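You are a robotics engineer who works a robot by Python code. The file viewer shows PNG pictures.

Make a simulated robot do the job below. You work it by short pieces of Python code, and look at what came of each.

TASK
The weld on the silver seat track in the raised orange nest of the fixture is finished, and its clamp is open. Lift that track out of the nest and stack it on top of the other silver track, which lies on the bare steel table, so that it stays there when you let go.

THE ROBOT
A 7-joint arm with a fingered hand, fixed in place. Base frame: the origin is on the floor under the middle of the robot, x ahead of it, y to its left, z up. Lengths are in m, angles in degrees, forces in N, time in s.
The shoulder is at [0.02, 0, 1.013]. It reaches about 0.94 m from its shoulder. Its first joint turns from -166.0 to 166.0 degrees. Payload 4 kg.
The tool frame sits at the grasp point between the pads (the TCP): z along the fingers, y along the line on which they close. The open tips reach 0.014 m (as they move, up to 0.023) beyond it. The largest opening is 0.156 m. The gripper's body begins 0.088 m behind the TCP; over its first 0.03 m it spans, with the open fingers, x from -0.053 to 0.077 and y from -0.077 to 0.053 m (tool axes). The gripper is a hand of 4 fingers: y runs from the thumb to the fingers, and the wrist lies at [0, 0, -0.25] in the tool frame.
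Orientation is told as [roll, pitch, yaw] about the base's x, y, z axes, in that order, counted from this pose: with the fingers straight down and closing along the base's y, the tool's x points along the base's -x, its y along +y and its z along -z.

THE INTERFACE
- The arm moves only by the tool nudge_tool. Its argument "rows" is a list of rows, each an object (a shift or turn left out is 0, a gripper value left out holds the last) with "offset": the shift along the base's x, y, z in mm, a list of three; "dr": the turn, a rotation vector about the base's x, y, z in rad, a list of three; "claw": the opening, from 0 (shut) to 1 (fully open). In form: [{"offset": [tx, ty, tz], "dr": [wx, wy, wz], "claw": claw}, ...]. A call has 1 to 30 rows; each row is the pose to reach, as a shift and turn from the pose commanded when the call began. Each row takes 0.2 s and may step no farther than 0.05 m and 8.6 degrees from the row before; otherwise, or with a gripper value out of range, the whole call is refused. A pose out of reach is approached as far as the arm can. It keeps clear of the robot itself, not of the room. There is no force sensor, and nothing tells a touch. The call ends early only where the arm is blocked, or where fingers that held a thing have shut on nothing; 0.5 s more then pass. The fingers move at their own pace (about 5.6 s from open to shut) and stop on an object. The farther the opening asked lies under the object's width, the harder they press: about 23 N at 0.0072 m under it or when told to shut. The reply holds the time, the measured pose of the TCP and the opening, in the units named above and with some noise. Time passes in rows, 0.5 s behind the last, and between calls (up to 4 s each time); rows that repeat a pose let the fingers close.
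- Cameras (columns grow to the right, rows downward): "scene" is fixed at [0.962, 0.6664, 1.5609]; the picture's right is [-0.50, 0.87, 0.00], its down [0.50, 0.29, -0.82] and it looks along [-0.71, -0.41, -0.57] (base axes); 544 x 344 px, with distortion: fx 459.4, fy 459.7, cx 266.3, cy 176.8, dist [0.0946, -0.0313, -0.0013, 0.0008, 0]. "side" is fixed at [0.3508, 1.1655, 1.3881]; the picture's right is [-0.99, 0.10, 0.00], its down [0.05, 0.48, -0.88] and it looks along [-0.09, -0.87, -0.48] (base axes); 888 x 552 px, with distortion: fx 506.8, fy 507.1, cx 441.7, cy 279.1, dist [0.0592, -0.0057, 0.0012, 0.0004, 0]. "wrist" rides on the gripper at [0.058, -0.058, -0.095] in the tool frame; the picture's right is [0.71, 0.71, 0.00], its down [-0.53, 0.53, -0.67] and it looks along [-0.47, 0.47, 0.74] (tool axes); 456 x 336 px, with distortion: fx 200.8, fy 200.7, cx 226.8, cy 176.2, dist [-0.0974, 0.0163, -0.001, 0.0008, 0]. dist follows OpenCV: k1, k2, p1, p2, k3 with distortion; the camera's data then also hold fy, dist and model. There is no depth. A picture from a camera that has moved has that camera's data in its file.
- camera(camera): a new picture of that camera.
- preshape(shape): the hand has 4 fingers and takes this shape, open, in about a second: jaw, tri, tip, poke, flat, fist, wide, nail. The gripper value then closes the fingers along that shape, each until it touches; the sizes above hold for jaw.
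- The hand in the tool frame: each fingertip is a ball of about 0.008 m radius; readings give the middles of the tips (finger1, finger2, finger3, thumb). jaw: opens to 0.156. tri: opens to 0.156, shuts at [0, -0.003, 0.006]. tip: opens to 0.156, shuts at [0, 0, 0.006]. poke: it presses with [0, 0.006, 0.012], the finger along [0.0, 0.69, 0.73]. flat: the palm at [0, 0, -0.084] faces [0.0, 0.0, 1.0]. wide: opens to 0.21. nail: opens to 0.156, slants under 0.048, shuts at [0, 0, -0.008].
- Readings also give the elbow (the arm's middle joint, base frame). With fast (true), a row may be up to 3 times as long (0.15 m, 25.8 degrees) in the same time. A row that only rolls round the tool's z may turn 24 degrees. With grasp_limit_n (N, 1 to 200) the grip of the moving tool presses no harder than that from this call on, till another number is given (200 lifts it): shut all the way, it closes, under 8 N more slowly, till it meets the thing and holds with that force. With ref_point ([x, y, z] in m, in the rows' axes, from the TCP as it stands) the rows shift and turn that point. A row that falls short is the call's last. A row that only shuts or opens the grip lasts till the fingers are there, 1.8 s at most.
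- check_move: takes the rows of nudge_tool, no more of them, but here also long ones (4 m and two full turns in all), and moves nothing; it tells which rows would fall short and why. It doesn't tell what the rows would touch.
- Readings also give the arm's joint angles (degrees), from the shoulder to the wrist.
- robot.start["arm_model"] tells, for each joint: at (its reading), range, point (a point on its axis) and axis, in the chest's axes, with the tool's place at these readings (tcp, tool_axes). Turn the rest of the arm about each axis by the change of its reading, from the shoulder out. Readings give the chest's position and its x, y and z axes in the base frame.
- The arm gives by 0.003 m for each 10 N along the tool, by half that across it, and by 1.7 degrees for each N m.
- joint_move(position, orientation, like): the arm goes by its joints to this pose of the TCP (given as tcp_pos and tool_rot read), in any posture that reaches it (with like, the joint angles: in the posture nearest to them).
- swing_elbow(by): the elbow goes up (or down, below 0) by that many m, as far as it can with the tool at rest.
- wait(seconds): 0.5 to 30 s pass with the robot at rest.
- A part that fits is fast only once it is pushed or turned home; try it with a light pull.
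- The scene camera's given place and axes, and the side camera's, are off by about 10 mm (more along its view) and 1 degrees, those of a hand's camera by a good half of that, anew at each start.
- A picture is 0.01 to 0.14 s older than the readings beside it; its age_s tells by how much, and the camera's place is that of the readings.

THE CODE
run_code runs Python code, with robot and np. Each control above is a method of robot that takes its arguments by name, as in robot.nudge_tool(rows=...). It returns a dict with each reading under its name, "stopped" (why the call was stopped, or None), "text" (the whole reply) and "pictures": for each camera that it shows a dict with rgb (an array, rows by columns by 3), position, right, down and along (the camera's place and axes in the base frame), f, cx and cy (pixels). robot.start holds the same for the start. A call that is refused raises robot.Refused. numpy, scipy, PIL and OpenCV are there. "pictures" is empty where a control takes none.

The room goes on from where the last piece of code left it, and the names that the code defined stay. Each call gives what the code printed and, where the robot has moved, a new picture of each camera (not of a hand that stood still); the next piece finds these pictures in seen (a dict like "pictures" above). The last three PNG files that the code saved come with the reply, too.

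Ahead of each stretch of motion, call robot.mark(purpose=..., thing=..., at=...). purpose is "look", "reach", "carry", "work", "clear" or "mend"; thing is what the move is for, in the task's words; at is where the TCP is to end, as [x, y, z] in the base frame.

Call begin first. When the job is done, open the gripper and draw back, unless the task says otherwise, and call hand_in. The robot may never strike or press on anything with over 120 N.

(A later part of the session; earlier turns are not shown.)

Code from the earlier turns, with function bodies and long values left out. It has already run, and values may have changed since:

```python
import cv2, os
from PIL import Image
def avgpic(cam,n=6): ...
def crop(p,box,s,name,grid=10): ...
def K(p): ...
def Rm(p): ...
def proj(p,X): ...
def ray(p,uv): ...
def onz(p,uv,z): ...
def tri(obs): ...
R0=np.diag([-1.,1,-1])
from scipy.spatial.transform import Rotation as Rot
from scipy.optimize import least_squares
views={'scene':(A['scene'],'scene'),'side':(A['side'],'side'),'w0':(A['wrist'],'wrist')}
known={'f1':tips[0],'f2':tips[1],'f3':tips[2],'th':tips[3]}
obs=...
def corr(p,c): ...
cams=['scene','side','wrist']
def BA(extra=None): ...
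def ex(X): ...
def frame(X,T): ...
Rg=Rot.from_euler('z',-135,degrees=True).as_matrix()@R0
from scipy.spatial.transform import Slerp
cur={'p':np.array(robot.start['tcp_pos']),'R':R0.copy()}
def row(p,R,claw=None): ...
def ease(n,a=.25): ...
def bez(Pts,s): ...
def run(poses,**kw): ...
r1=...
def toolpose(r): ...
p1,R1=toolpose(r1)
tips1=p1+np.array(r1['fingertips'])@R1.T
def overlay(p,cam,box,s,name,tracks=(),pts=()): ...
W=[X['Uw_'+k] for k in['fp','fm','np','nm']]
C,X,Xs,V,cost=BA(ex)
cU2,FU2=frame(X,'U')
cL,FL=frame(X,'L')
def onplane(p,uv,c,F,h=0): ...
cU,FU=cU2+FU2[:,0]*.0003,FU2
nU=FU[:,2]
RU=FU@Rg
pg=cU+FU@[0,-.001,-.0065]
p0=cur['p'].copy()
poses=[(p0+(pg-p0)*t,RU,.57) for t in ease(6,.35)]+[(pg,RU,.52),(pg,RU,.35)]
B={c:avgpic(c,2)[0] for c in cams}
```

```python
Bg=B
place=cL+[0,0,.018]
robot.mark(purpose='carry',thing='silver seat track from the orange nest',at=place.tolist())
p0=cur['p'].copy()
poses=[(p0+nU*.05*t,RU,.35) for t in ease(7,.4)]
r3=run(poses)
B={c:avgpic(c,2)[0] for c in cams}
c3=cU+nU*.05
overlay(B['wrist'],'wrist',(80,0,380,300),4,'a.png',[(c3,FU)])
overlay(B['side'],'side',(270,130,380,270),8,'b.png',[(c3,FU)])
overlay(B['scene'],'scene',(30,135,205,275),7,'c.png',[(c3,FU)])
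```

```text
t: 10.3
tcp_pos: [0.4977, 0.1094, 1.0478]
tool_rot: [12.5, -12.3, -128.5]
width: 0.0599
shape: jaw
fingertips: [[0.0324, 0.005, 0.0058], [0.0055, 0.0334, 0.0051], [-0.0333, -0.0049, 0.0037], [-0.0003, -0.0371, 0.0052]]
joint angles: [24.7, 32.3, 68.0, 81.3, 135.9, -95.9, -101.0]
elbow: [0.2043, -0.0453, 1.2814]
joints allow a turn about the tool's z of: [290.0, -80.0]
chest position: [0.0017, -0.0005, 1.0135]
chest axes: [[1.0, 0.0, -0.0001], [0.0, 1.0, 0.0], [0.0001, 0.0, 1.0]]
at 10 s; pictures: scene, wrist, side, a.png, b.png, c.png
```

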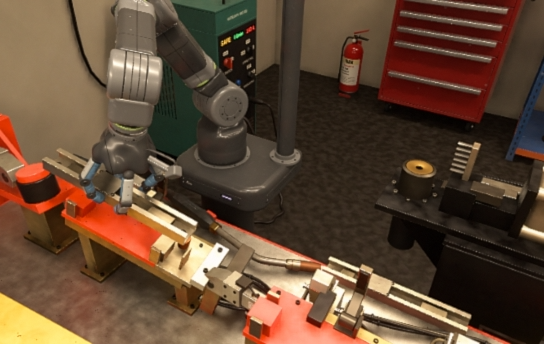

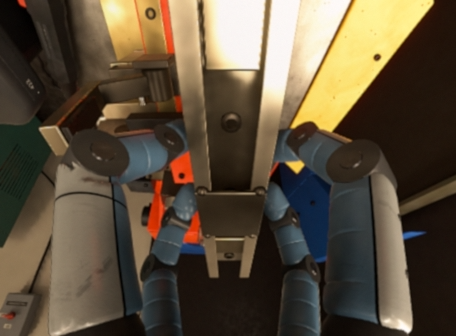

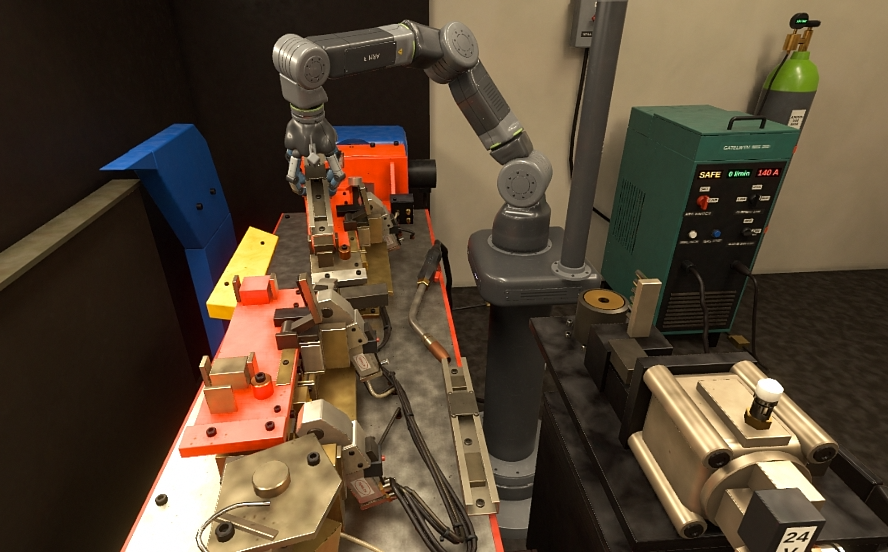

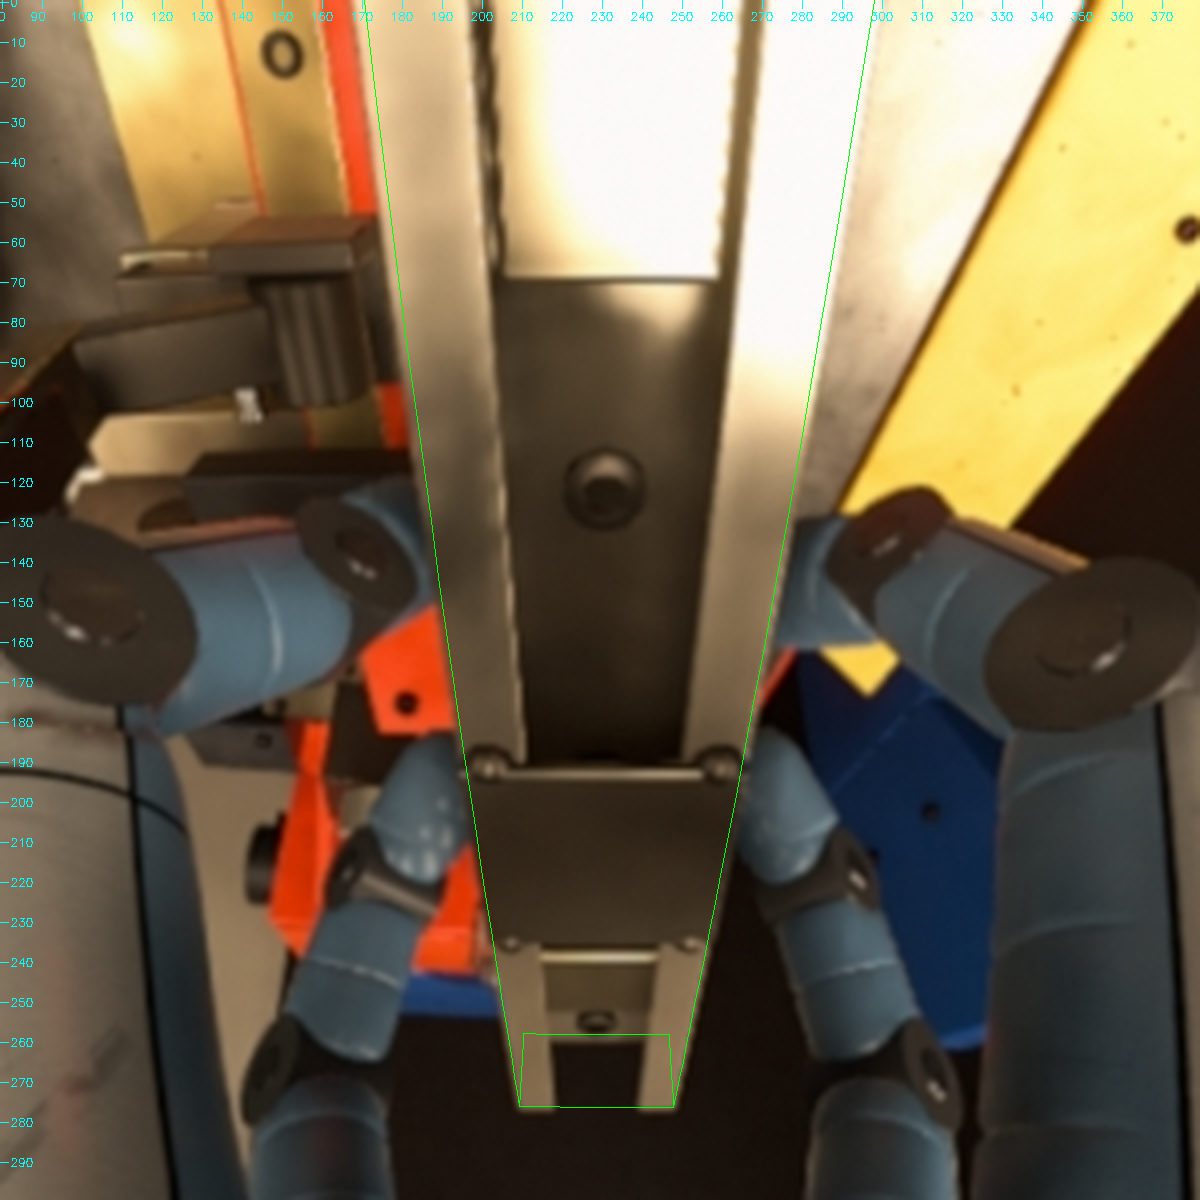

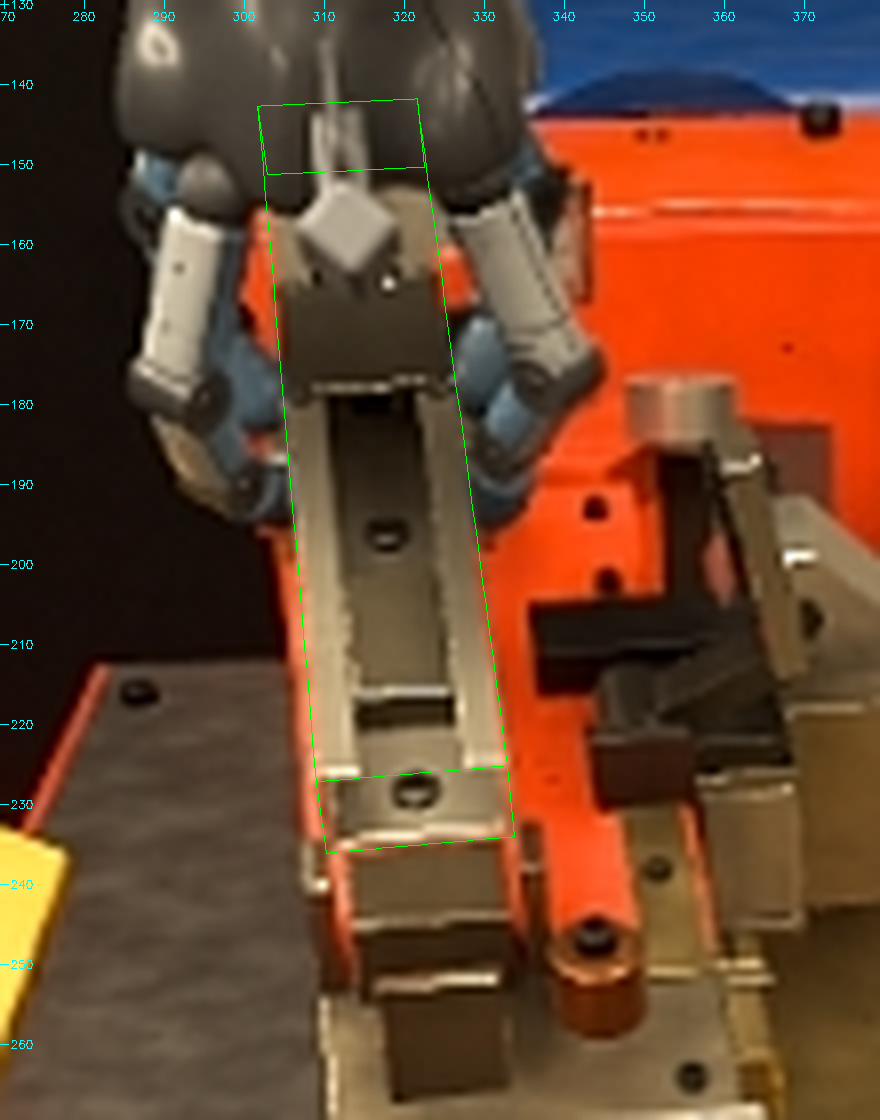

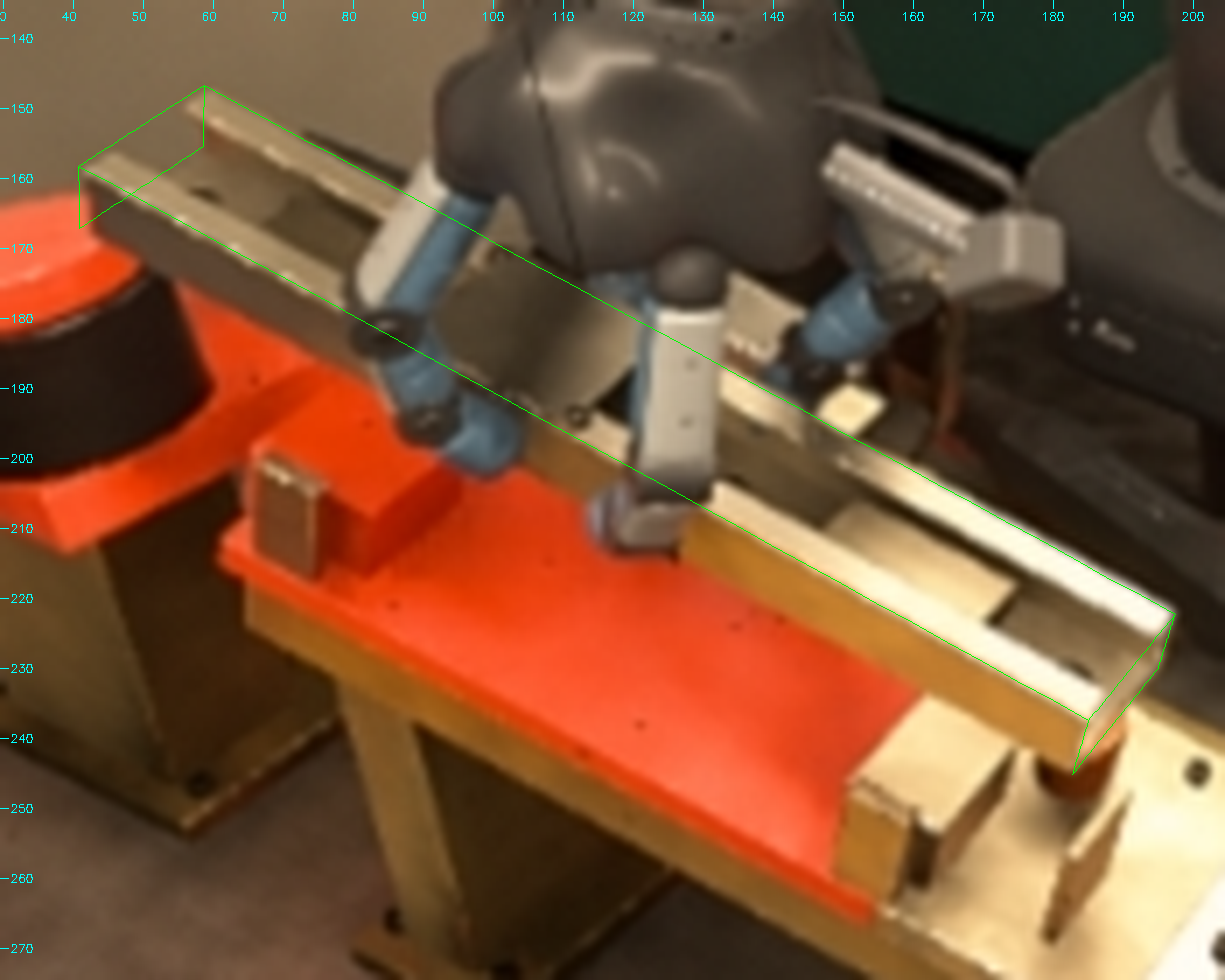

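```python
RL=FL@Rg
hover=cL+FL@[0,-.001,.022+.002-.0065+.03]
s=ease(28,.25);pts=bez([cur['p'],cur['p']+nU*.11,[.30,.28,1.17],[.2447,.58,1.10],hover],s)
sl=Slerp([0,1],Rot.from_matrix([cur['R'],RL]))
sm=lambda t:(lambda u:u*u*(3-2*u))(min(1,max(0,t)))
poses=[(p,sl(sm(t/.35)).as_matrix(),.35) for p,t in zip(pts,s)]
print('cyl',tri([(V['scene'],(66,166.5)),(V['side'],(354.5,177.5))]))
print('clamp body near',tri([(V['scene'],(326,285.5)),(V['side'],(317,301))]))
print('led',tri([(V['w0'],(184.5,177)),(V['side'],(377,339.5))]),tri([(V['w0'],(245.5,210.3)),(V['side'],(382.5,457.5))]))
boxes={'clampF':([.33,.08,.8],[.42,.15,1.05]),'fixF':([.33,-.1,.8],[.56,.40,1.0]),'clampN':([.40,.42,.8],[.6,.85,1.075]),'fixN':([.34,.48,.8],[.6,.85,.97]),'mach':([-.2,.48,0],[.135,1.2,1.15])}
g=np.array([[x,y,z] for x in(-.045,.045) for y in np.linspace(-.15,.15,13) for z in(-.016,.007)])
for k,(lo,hi) in boxes.items():
    d=[np.linalg.norm(np.maximum(0,np.maximum(lo-(p+g@(R@Rg.T).T),(p+g@(R@Rg.T).T)-hi)),axis=1).min() for p,R,_ in poses]
    print(k,np.round(d,3))
print(pts)
print(robot.check_move(rows=[row(*q) for q in poses])['text'])
```

```text
cyl (array([ 0.4321, -0.1198,  0.9873]), [array([0. , 0.2]), array([ 0.1, -0.2])])
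clamp body near (array([0.459 , 0.5111, 0.9967]), [array([-0.1, -0.6]), array([-0.4,  0.6])])
led (array([0.3763, 0.4926, 0.9101]), [array([ 0.1, -0.1]), array([-0.2, -0.1])]) (array([0.3685, 0.7173, 0.8935]), [array([ 0., -0.]), array([-0.1, -0.1])])
clampF [0.025 0.025 0.023 0.022 0.026 0.042 0.057 0.065 0.067 0.066 0.062 0.061
 0.069 0.086 0.108 0.133 0.159 0.186 0.211 0.234 0.254 0.268 0.277 0.282
 0.285 0.286 0.286 0.286]
fixF [0.    0.    0.009 0.024 0.042 0.06  0.079 0.095 0.106 0.113 0.112 0.108
 0.102 0.093 0.083 0.069 0.054 0.038 0.026 0.028 0.034 0.04  0.046 0.05
 0.052 0.053 0.053 0.053]
clampN [0.159 0.157 0.152 0.143 0.13  0.112 0.092 0.068 0.049 0.039 0.037 0.034
 0.034 0.04  0.049 0.061 0.072 0.082 0.09  0.097 0.103 0.106 0.108 0.109
 0.109 0.11  0.11  0.11 ]
fixN [0.223 0.222 0.22  0.216 0.208 0.198 0.187 0.177 0.168 0.159 0.148 0.139
 0.132 0.123 0.113 0.099 0.085 0.069 0.054 0.042 0.043 0.046 0.048 0.049
 0.049 0.05  0.05  0.05 ]
mach [0.377 0.374 0.369 0.36  0.344 0.323 0.297 0.269 0.242 0.216 0.192 0.171
 0.155 0.14  0.126 0.113 0.102 0.092 0.084 0.077 0.072 0.068 0.066 0.065
 0.064 0.064 0.064 0.064]
[[0.4965 0.1109 1.0508]
 [0.4957 0.1133 1.0575]
 [0.4931 0.1182 1.0681]
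 [0.4872 0.1266 1.0814]
 [0.4769 0.1393 1.0953]
 [0.4622 0.157  1.1082]
 [0.4436 0.1796 1.1188]
 [0.4234 0.2055 1.1259]
 [0.4037 0.2324 1.1295]
 [0.3848 0.2601 1.1302]
 [0.3668 0.2883 1.1284]
 [0.3498 0.317  1.1243]
 [0.3339 0.3459 1.1179]
 [0.3191 0.3748 1.1094]
 [0.3055 0.4035 1.0986]
 [0.2932 0.4318 1.0854]
 [0.2821 0.4593 1.0697]
 [0.2723 0.4857 1.0514]
 [0.264  0.5104 1.0303]
 [0.2572 0.5327 1.0062]
 [0.2519 0.5518 0.9791]
 [0.2483 0.5659 0.9516]
 [0.2464 0.5748 0.9268]
 [0.2453 0.5797 0.9059]
 [0.2449 0.5822 0.8893]
 [0.2447 0.5831 0.8773]
 [0.2447 0.5834 0.8701]
 [0.2447 0.5835 0.8677]]
every row is in reach
fingertips at the last pose, as now bent (base frame): [[0.273, 0.604, 0.863], [0.273, 0.565, 0.863], [0.219, 0.564, 0.864], [0.22, 0.61, 0.863]]
at 10 s; pictures: scene, wrist, side
```

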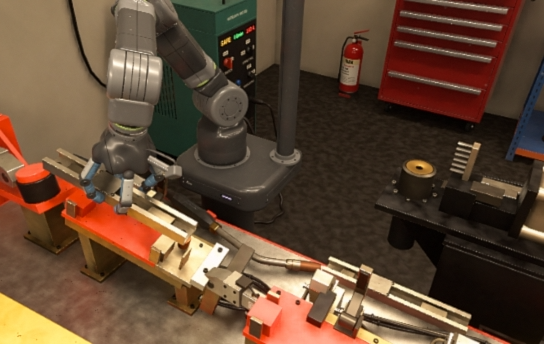

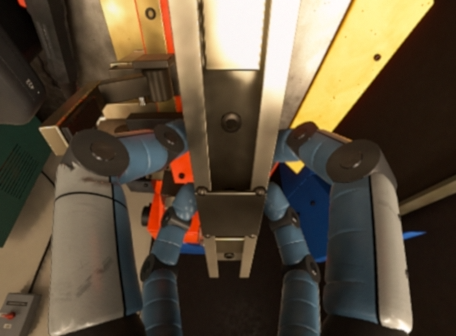

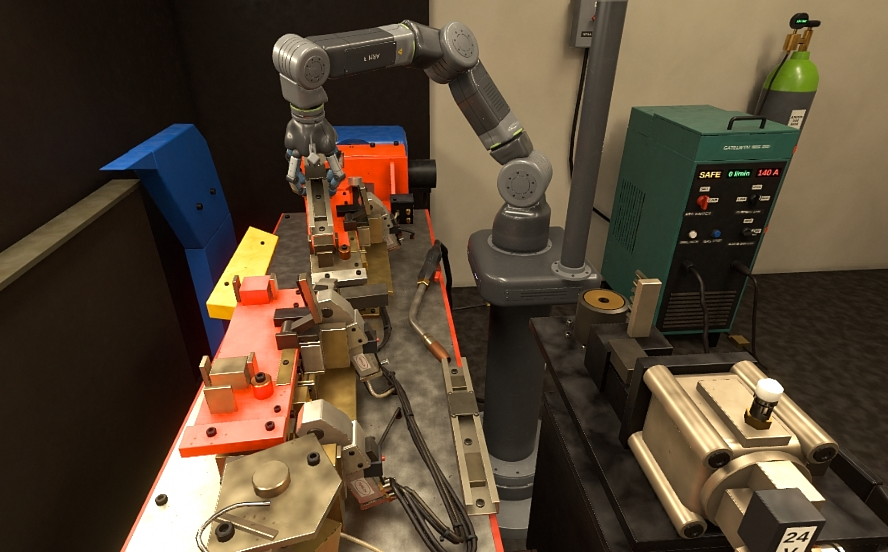

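```python
robot.mark(purpose='carry',thing='silver seat track, onto the other silver track',at=place.tolist())
r4=run(poses)
B={c:avgpic(c,4)[0] for c in cams}
p4,R4=toolpose(r4);F4=R4@Rg.T;c4=p4+F4@[0,.001,.0065]
tips4=p4+np.array(r4['fingertips'])@R4.T
overlay(B['wrist'],'wrist',(80,0,380,300),4,'a.png',[(c4,F4),(cL,FL)])
overlay(B['side'],'side',(410,325,530,525),6,'b.png',[(c4,F4),(cL,FL)],tips4)
overlay(B['scene'],'scene',(305,225,485,344),7,'c.png',[(c4,F4),(cL,FL)],tips4)
```

```text
t: 16.2
tcp_pos: [0.247, 0.5834, 0.8683]
tool_rot: [0.0, -0.1, -135.2]
width: 0.0602
shape: jaw
fingertips: [[0.0332, 0.0051, 0.0038], [0.0053, 0.0334, 0.0043], [-0.0333, -0.0049, 0.0037], [-0.0003, -0.0371, 0.0052]]
joint angles: [-41.1, 62.2, 60.4, 60.3, 129.1, -81.6, -44.0]
elbow: [0.2237, 0.2177, 1.1448]
joints allow a turn about the tool's z of: [230.0, -130.0]
chest position: [0.0016, -0.0004, 1.0135]
chest axes: [[1.0, 0.0, 0.0], [0.0, 1.0, -0.0001], [0.0, 0.0001, 1.0]]
at 16 s; pictures: scene, wrist, side, a.png, b.png, c.png
```

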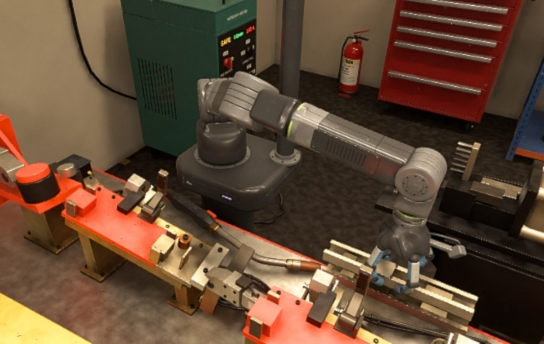

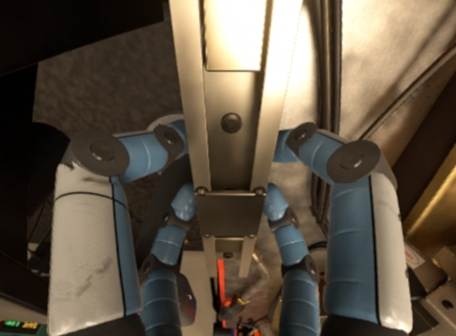

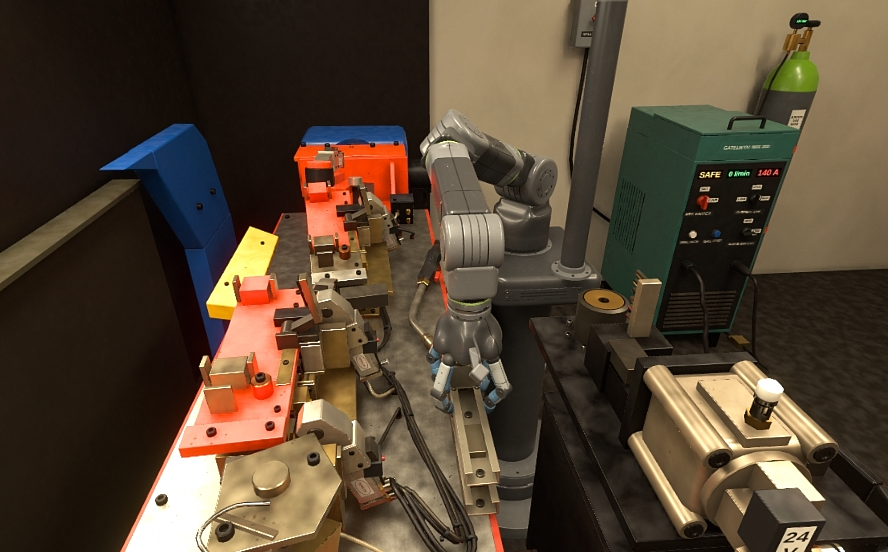

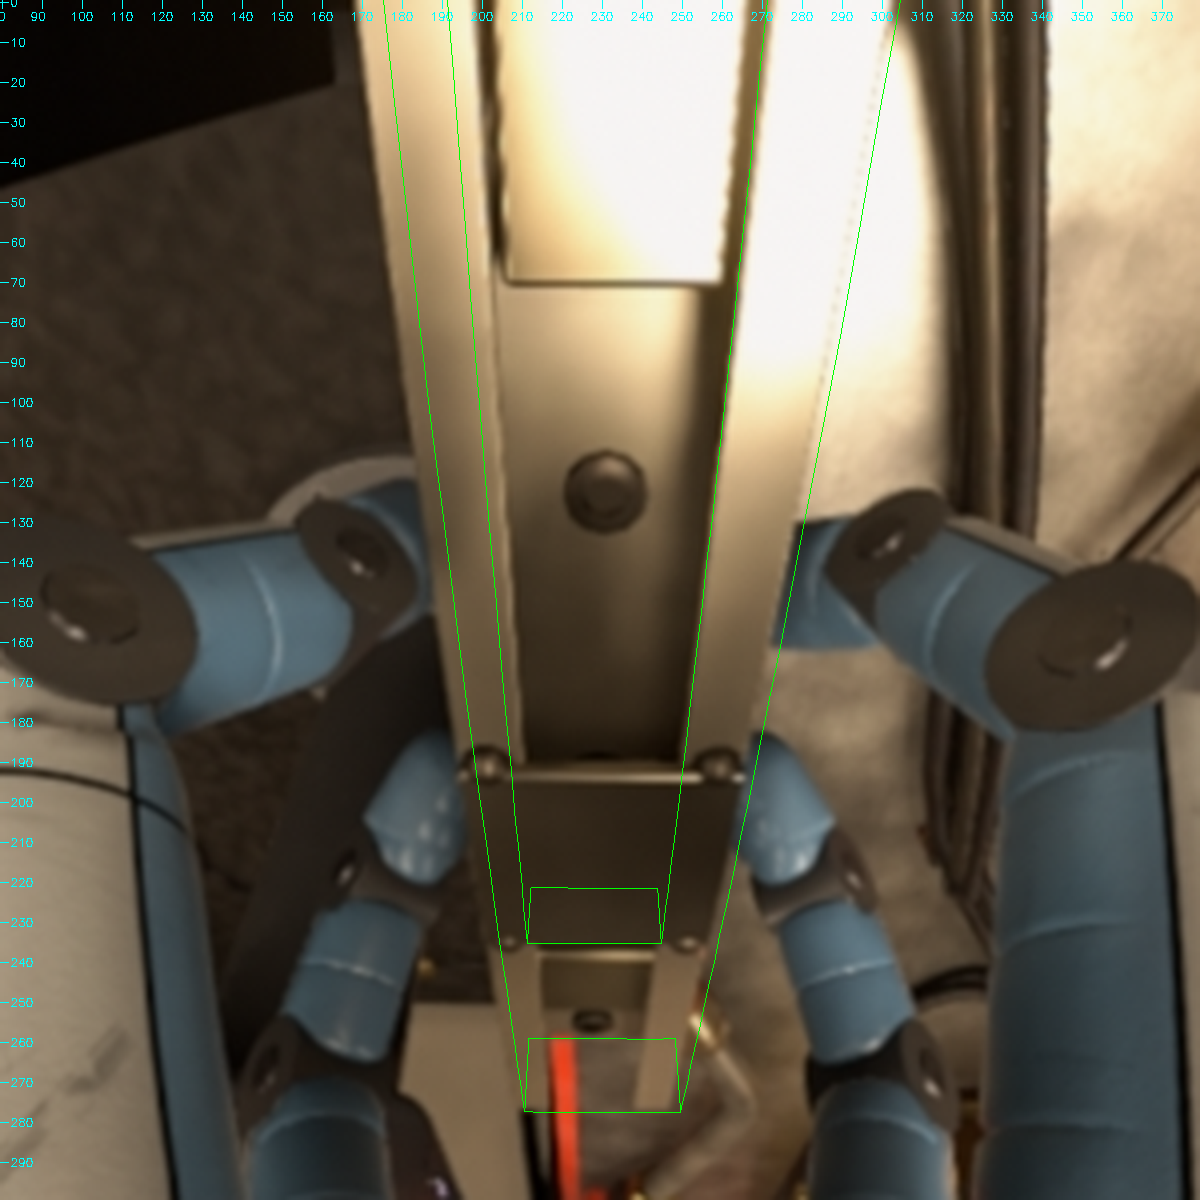

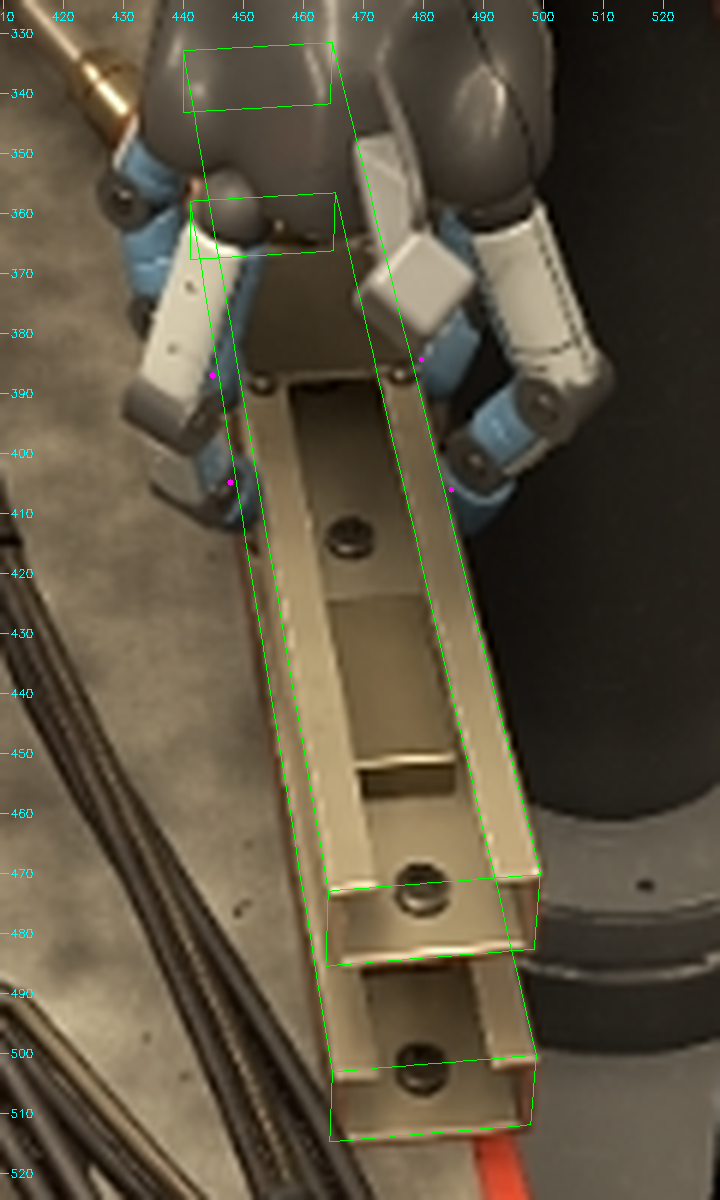

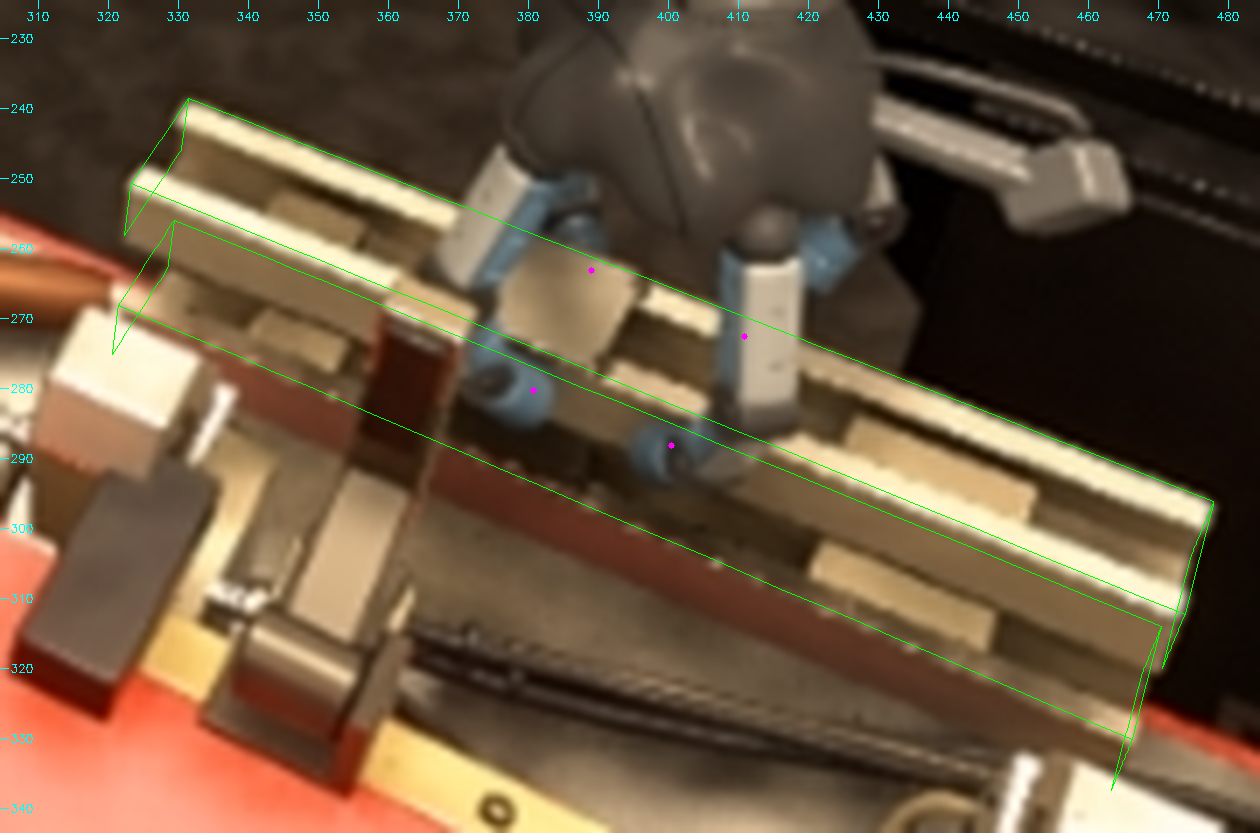

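```python
Vw=corr(B['wrist'],C['wrist'])
M={'fp':(.022,-.15,0),'fm':(-.022,-.15,0),'np':(.022,.15,0),'nm':(-.022,.15,0),'wnp':(.0175,-.0045,.002),'wnm':(-.0175,-.0045,.002),'wfp':(.0175,-.055,.002),'wfm':(-.0175,-.055,.002),'r2':(0,.03,-.0185),'r3':(0,.135,-.0185),'r1':(0,-.135,-.0185)}
def fit(O,c0):
    f=lambda x:np.concatenate([proj(p,x[:3]+Rot.from_rotvec(x[3:]).apply(M[k]))[0]-uv for p,k,uv in O])
    s=least_squares(f,np.r_[c0,0,0,0],x_scale=.01);return s.x[:3],np.degrees(s.x[3:]),np.sqrt(np.mean(s.fun**2))
S,N=V['side'],V['scene']
OH=[(S,'np',(464.7,472.7)),(S,'nm',(499.7,470.3)),(S,'wnp',(453,388.3)),(S,'wnm',(476.2,386.8)),(S,'r2',(467.8,414)),(S,'r3',(479.8,472.5)),(N,'np',(473.3,312)),(N,'nm',(477.8,296.3)),(N,'fp',(322.7,250.7)),(N,'fm',(331.5,238.7))]
OL=[(S,'np',(464.8,503.3)),(S,'nm',(499.3,501)),(S,'wnp',(453.3,415.2)),(S,'wnm',(475.8,413.7)),(S,'r2',(467.7,441)),(S,'r3',(479.7,502.3)),(N,'np',(466.5,330.3)),(N,'nm',(471,314.5)),(N,'fp',(320.8,268)),(N,'fm',(330,255.7))]
h=fit(OH,c4);l=fit(OL,cL);print(h,l,h[0]-l[0])
print(fit(OH+[(Vw,'wnm',(201.3,191)),(Vw,'wnp',(259.3,191)),(Vw,'wfm',(206.7,235)),(Vw,'wfp',(251.5,235)),(Vw,'fm',(208.3,276)),(Vw,'fp',(248,276.3))],c4))
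```

```text
(array([0.2459, 0.5838, 0.8729]), array([ 0.3291, -0.042 , -0.4364]), np.float64(0.24689057065257106)) (array([0.2448, 0.585 , 0.8202]), array([-0.1593, -0.2327, -0.1745]), np.float64(0.3064642122871882)) [ 0.0011 -0.0012  0.0527]
(array([0.2454, 0.5833, 0.8742]), array([ 0.0689,  0.2255, -0.551 ]), np.float64(0.7247323098834404))
at 16 s; pictures: none, as the robot has not moved
```

```python
p0=cur['p'].copy();Ra=cur['R'].copy();d=np.array([-.0008,.0025,-.030]);w=np.radians([-.9,0,.3])
robot.mark(purpose='carry',thing='silver seat track, onto the other silver track',at=(p4+d).tolist())
poses=[(p0+d*t,Rot.from_rotvec(w*min(1,t/.8)).as_matrix()@Ra,.35) for t in [.1,.3,.52,.7,.83,.92,.97,1]]
r5=run(poses)
B4=B;B={c:avgpic(c,4)[0] for c in cams}
c5=cL+[0,.001,.0245];F5=Rot.from_euler('x',-.9,degrees=True).as_matrix()@FL
overlay(B['wrist'],'wrist',(80,0,380,300),4,'a.png',[])
overlay(B['side'],'side',(410,335,530,535),6,'b.png',[])
overlay(B['scene'],'scene',(305,225,485,344),7,'c.png',[])
```

```text
t: 18.0
tcp_pos: [0.2445, 0.5856, 0.8414]
tool_rot: [0.5, -0.2, -135.0]
width: 0.0602
shape: jaw
fingertips: [[0.0332, 0.0051, 0.0038], [0.0053, 0.0334, 0.0043], [-0.0333, -0.0049, 0.0037], [-0.0003, -0.0371, 0.0052]]
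joint angles: [-42.1, 64.5, 59.2, 59.8, 127.8, -80.1, -43.6]
elbow: [0.2234, 0.2273, 1.1375]
joints allow a turn about the tool's z of: [230.0, -130.0]
chest position: [0.0016, -0.0006, 1.0135]
chest axes: [[1.0, 0.0, 0.0], [0.0, 1.0, 0.0001], [0.0, -0.0001, 1.0]]
at 18 s; pictures: scene, wrist, side, a.png, b.png, c.png
```

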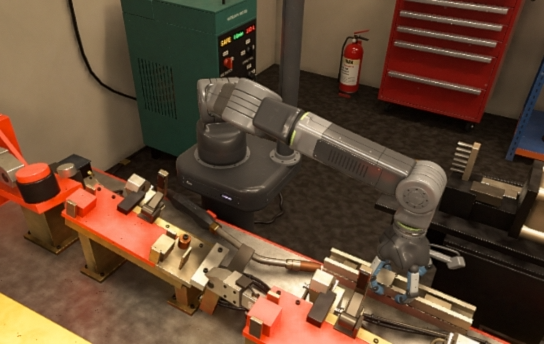

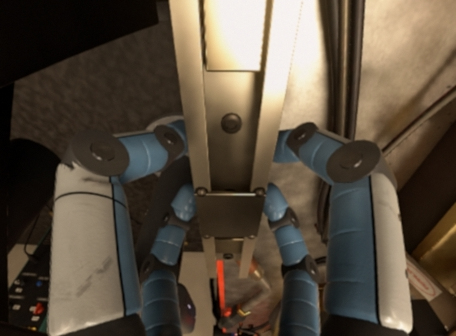

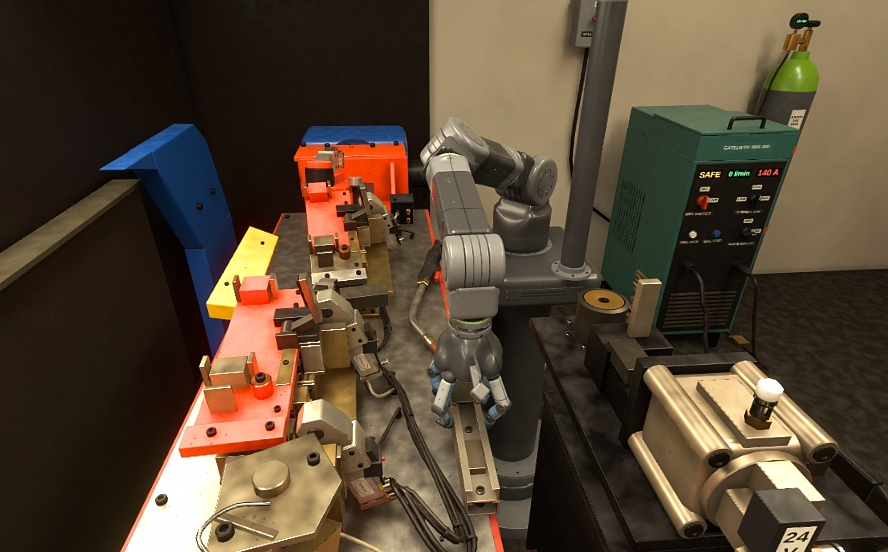

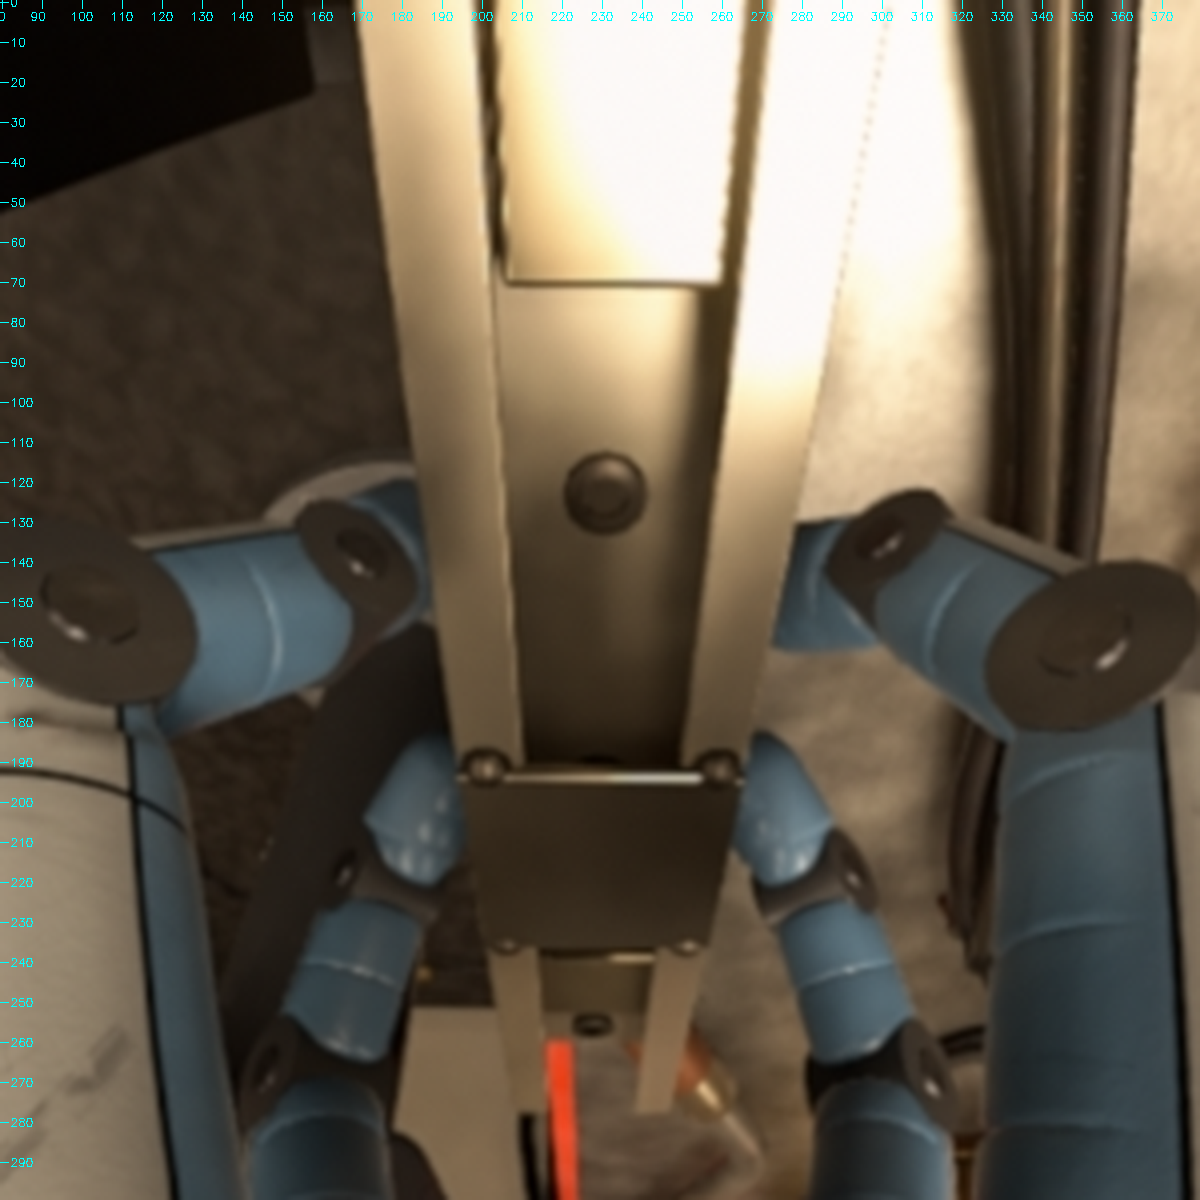

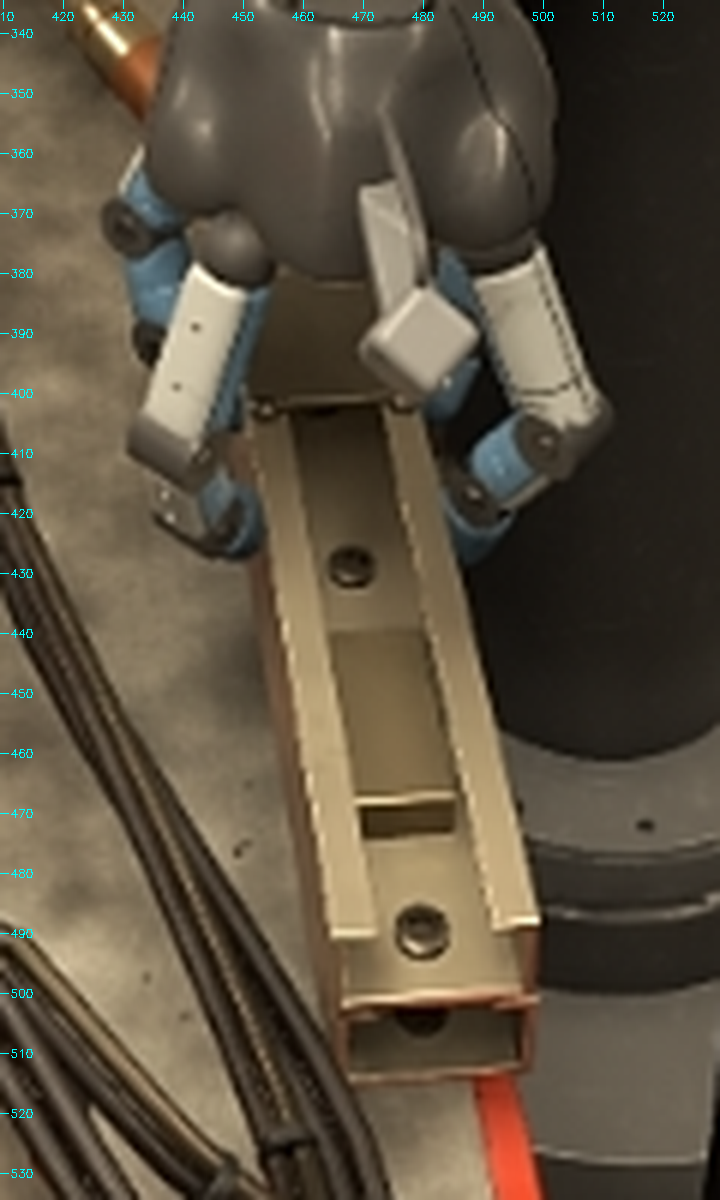

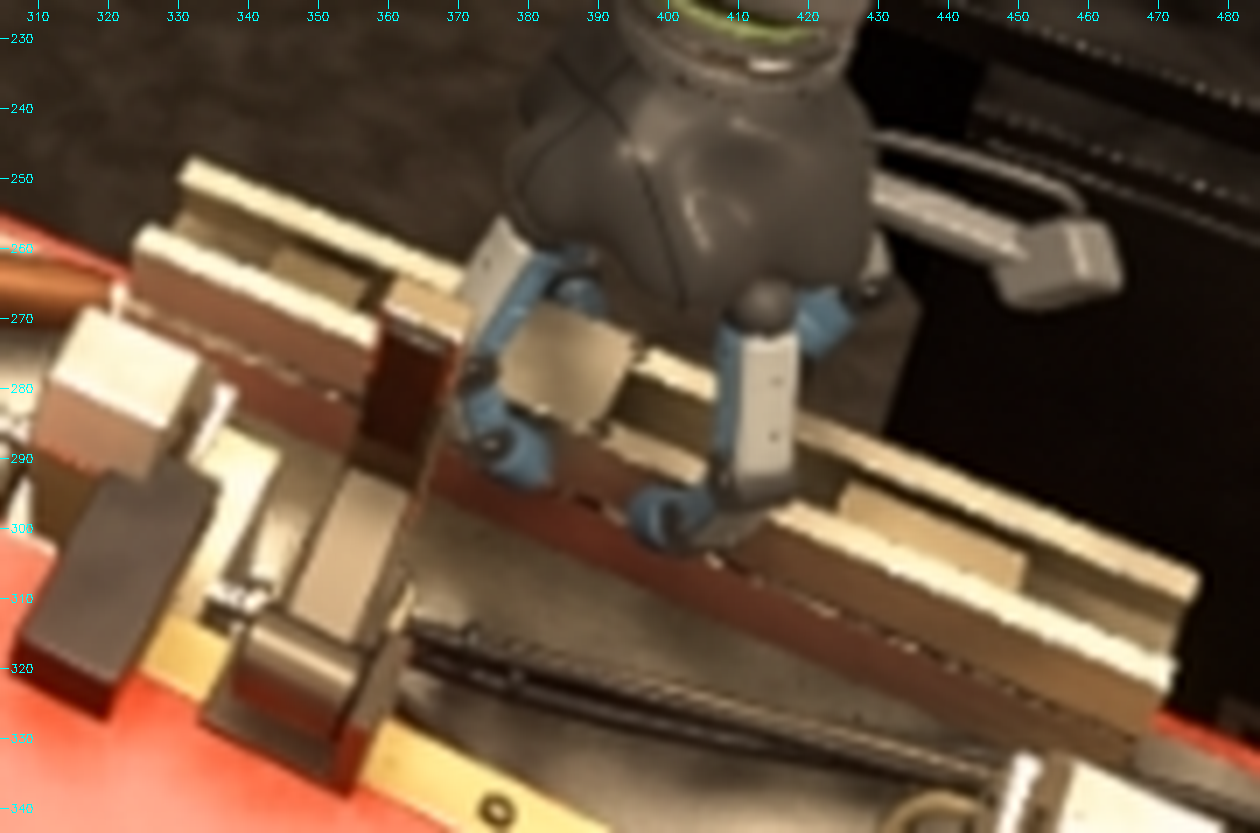

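```python
p0=cur['p'].copy();Ra=cur['R'].copy();up=np.array([0,0,.17])
robot.mark(purpose='clear',thing='stacked silver seat track',at=(p0+up).tolist())
poses=[(p0,Ra,.60)]+[(p0+up*t,Ra,.60+.15*t) for t in ease(9,.35)]
r6=run(poses)
B={c:avgpic(c,4)[0] for c in cams}
overlay(B['wrist'],'wrist',(130,0,330,200),5,'a.png',[])
overlay(B['side'],'side',(410,325,530,525),6,'b.png',[])
overlay(B['scene'],'scene',(305,225,485,344),7,'c.png',[])
```

```text
t: 21.6
tcp_pos: [0.2457, 0.5859, 1.0085]
tool_rot: [0.7, -0.9, -135.1]
width: 0.1157
shape: jaw
fingertips: [[0.0664, -0.0002, 0.006], [0.0003, 0.0653, 0.007], [-0.0661, -0.0005, 0.0079], [0.0, -0.0655, 0.0056]]
joint angles: [-50.5, 58.3, 62.4, 37.2, 129.9, -101.5, -51.3]
elbow: [0.1759, 0.2421, 1.1684]
joints allow a turn about the tool's z of: [230.0, -120.0]
chest position: [0.0016, -0.0005, 1.0135]
chest axes: [[1.0, 0.0, 0.0], [0.0, 1.0, 0.0], [0.0, 0.0, 1.0]]
at 22 s; pictures: scene, wrist, side, a.png, b.png, c.png
```

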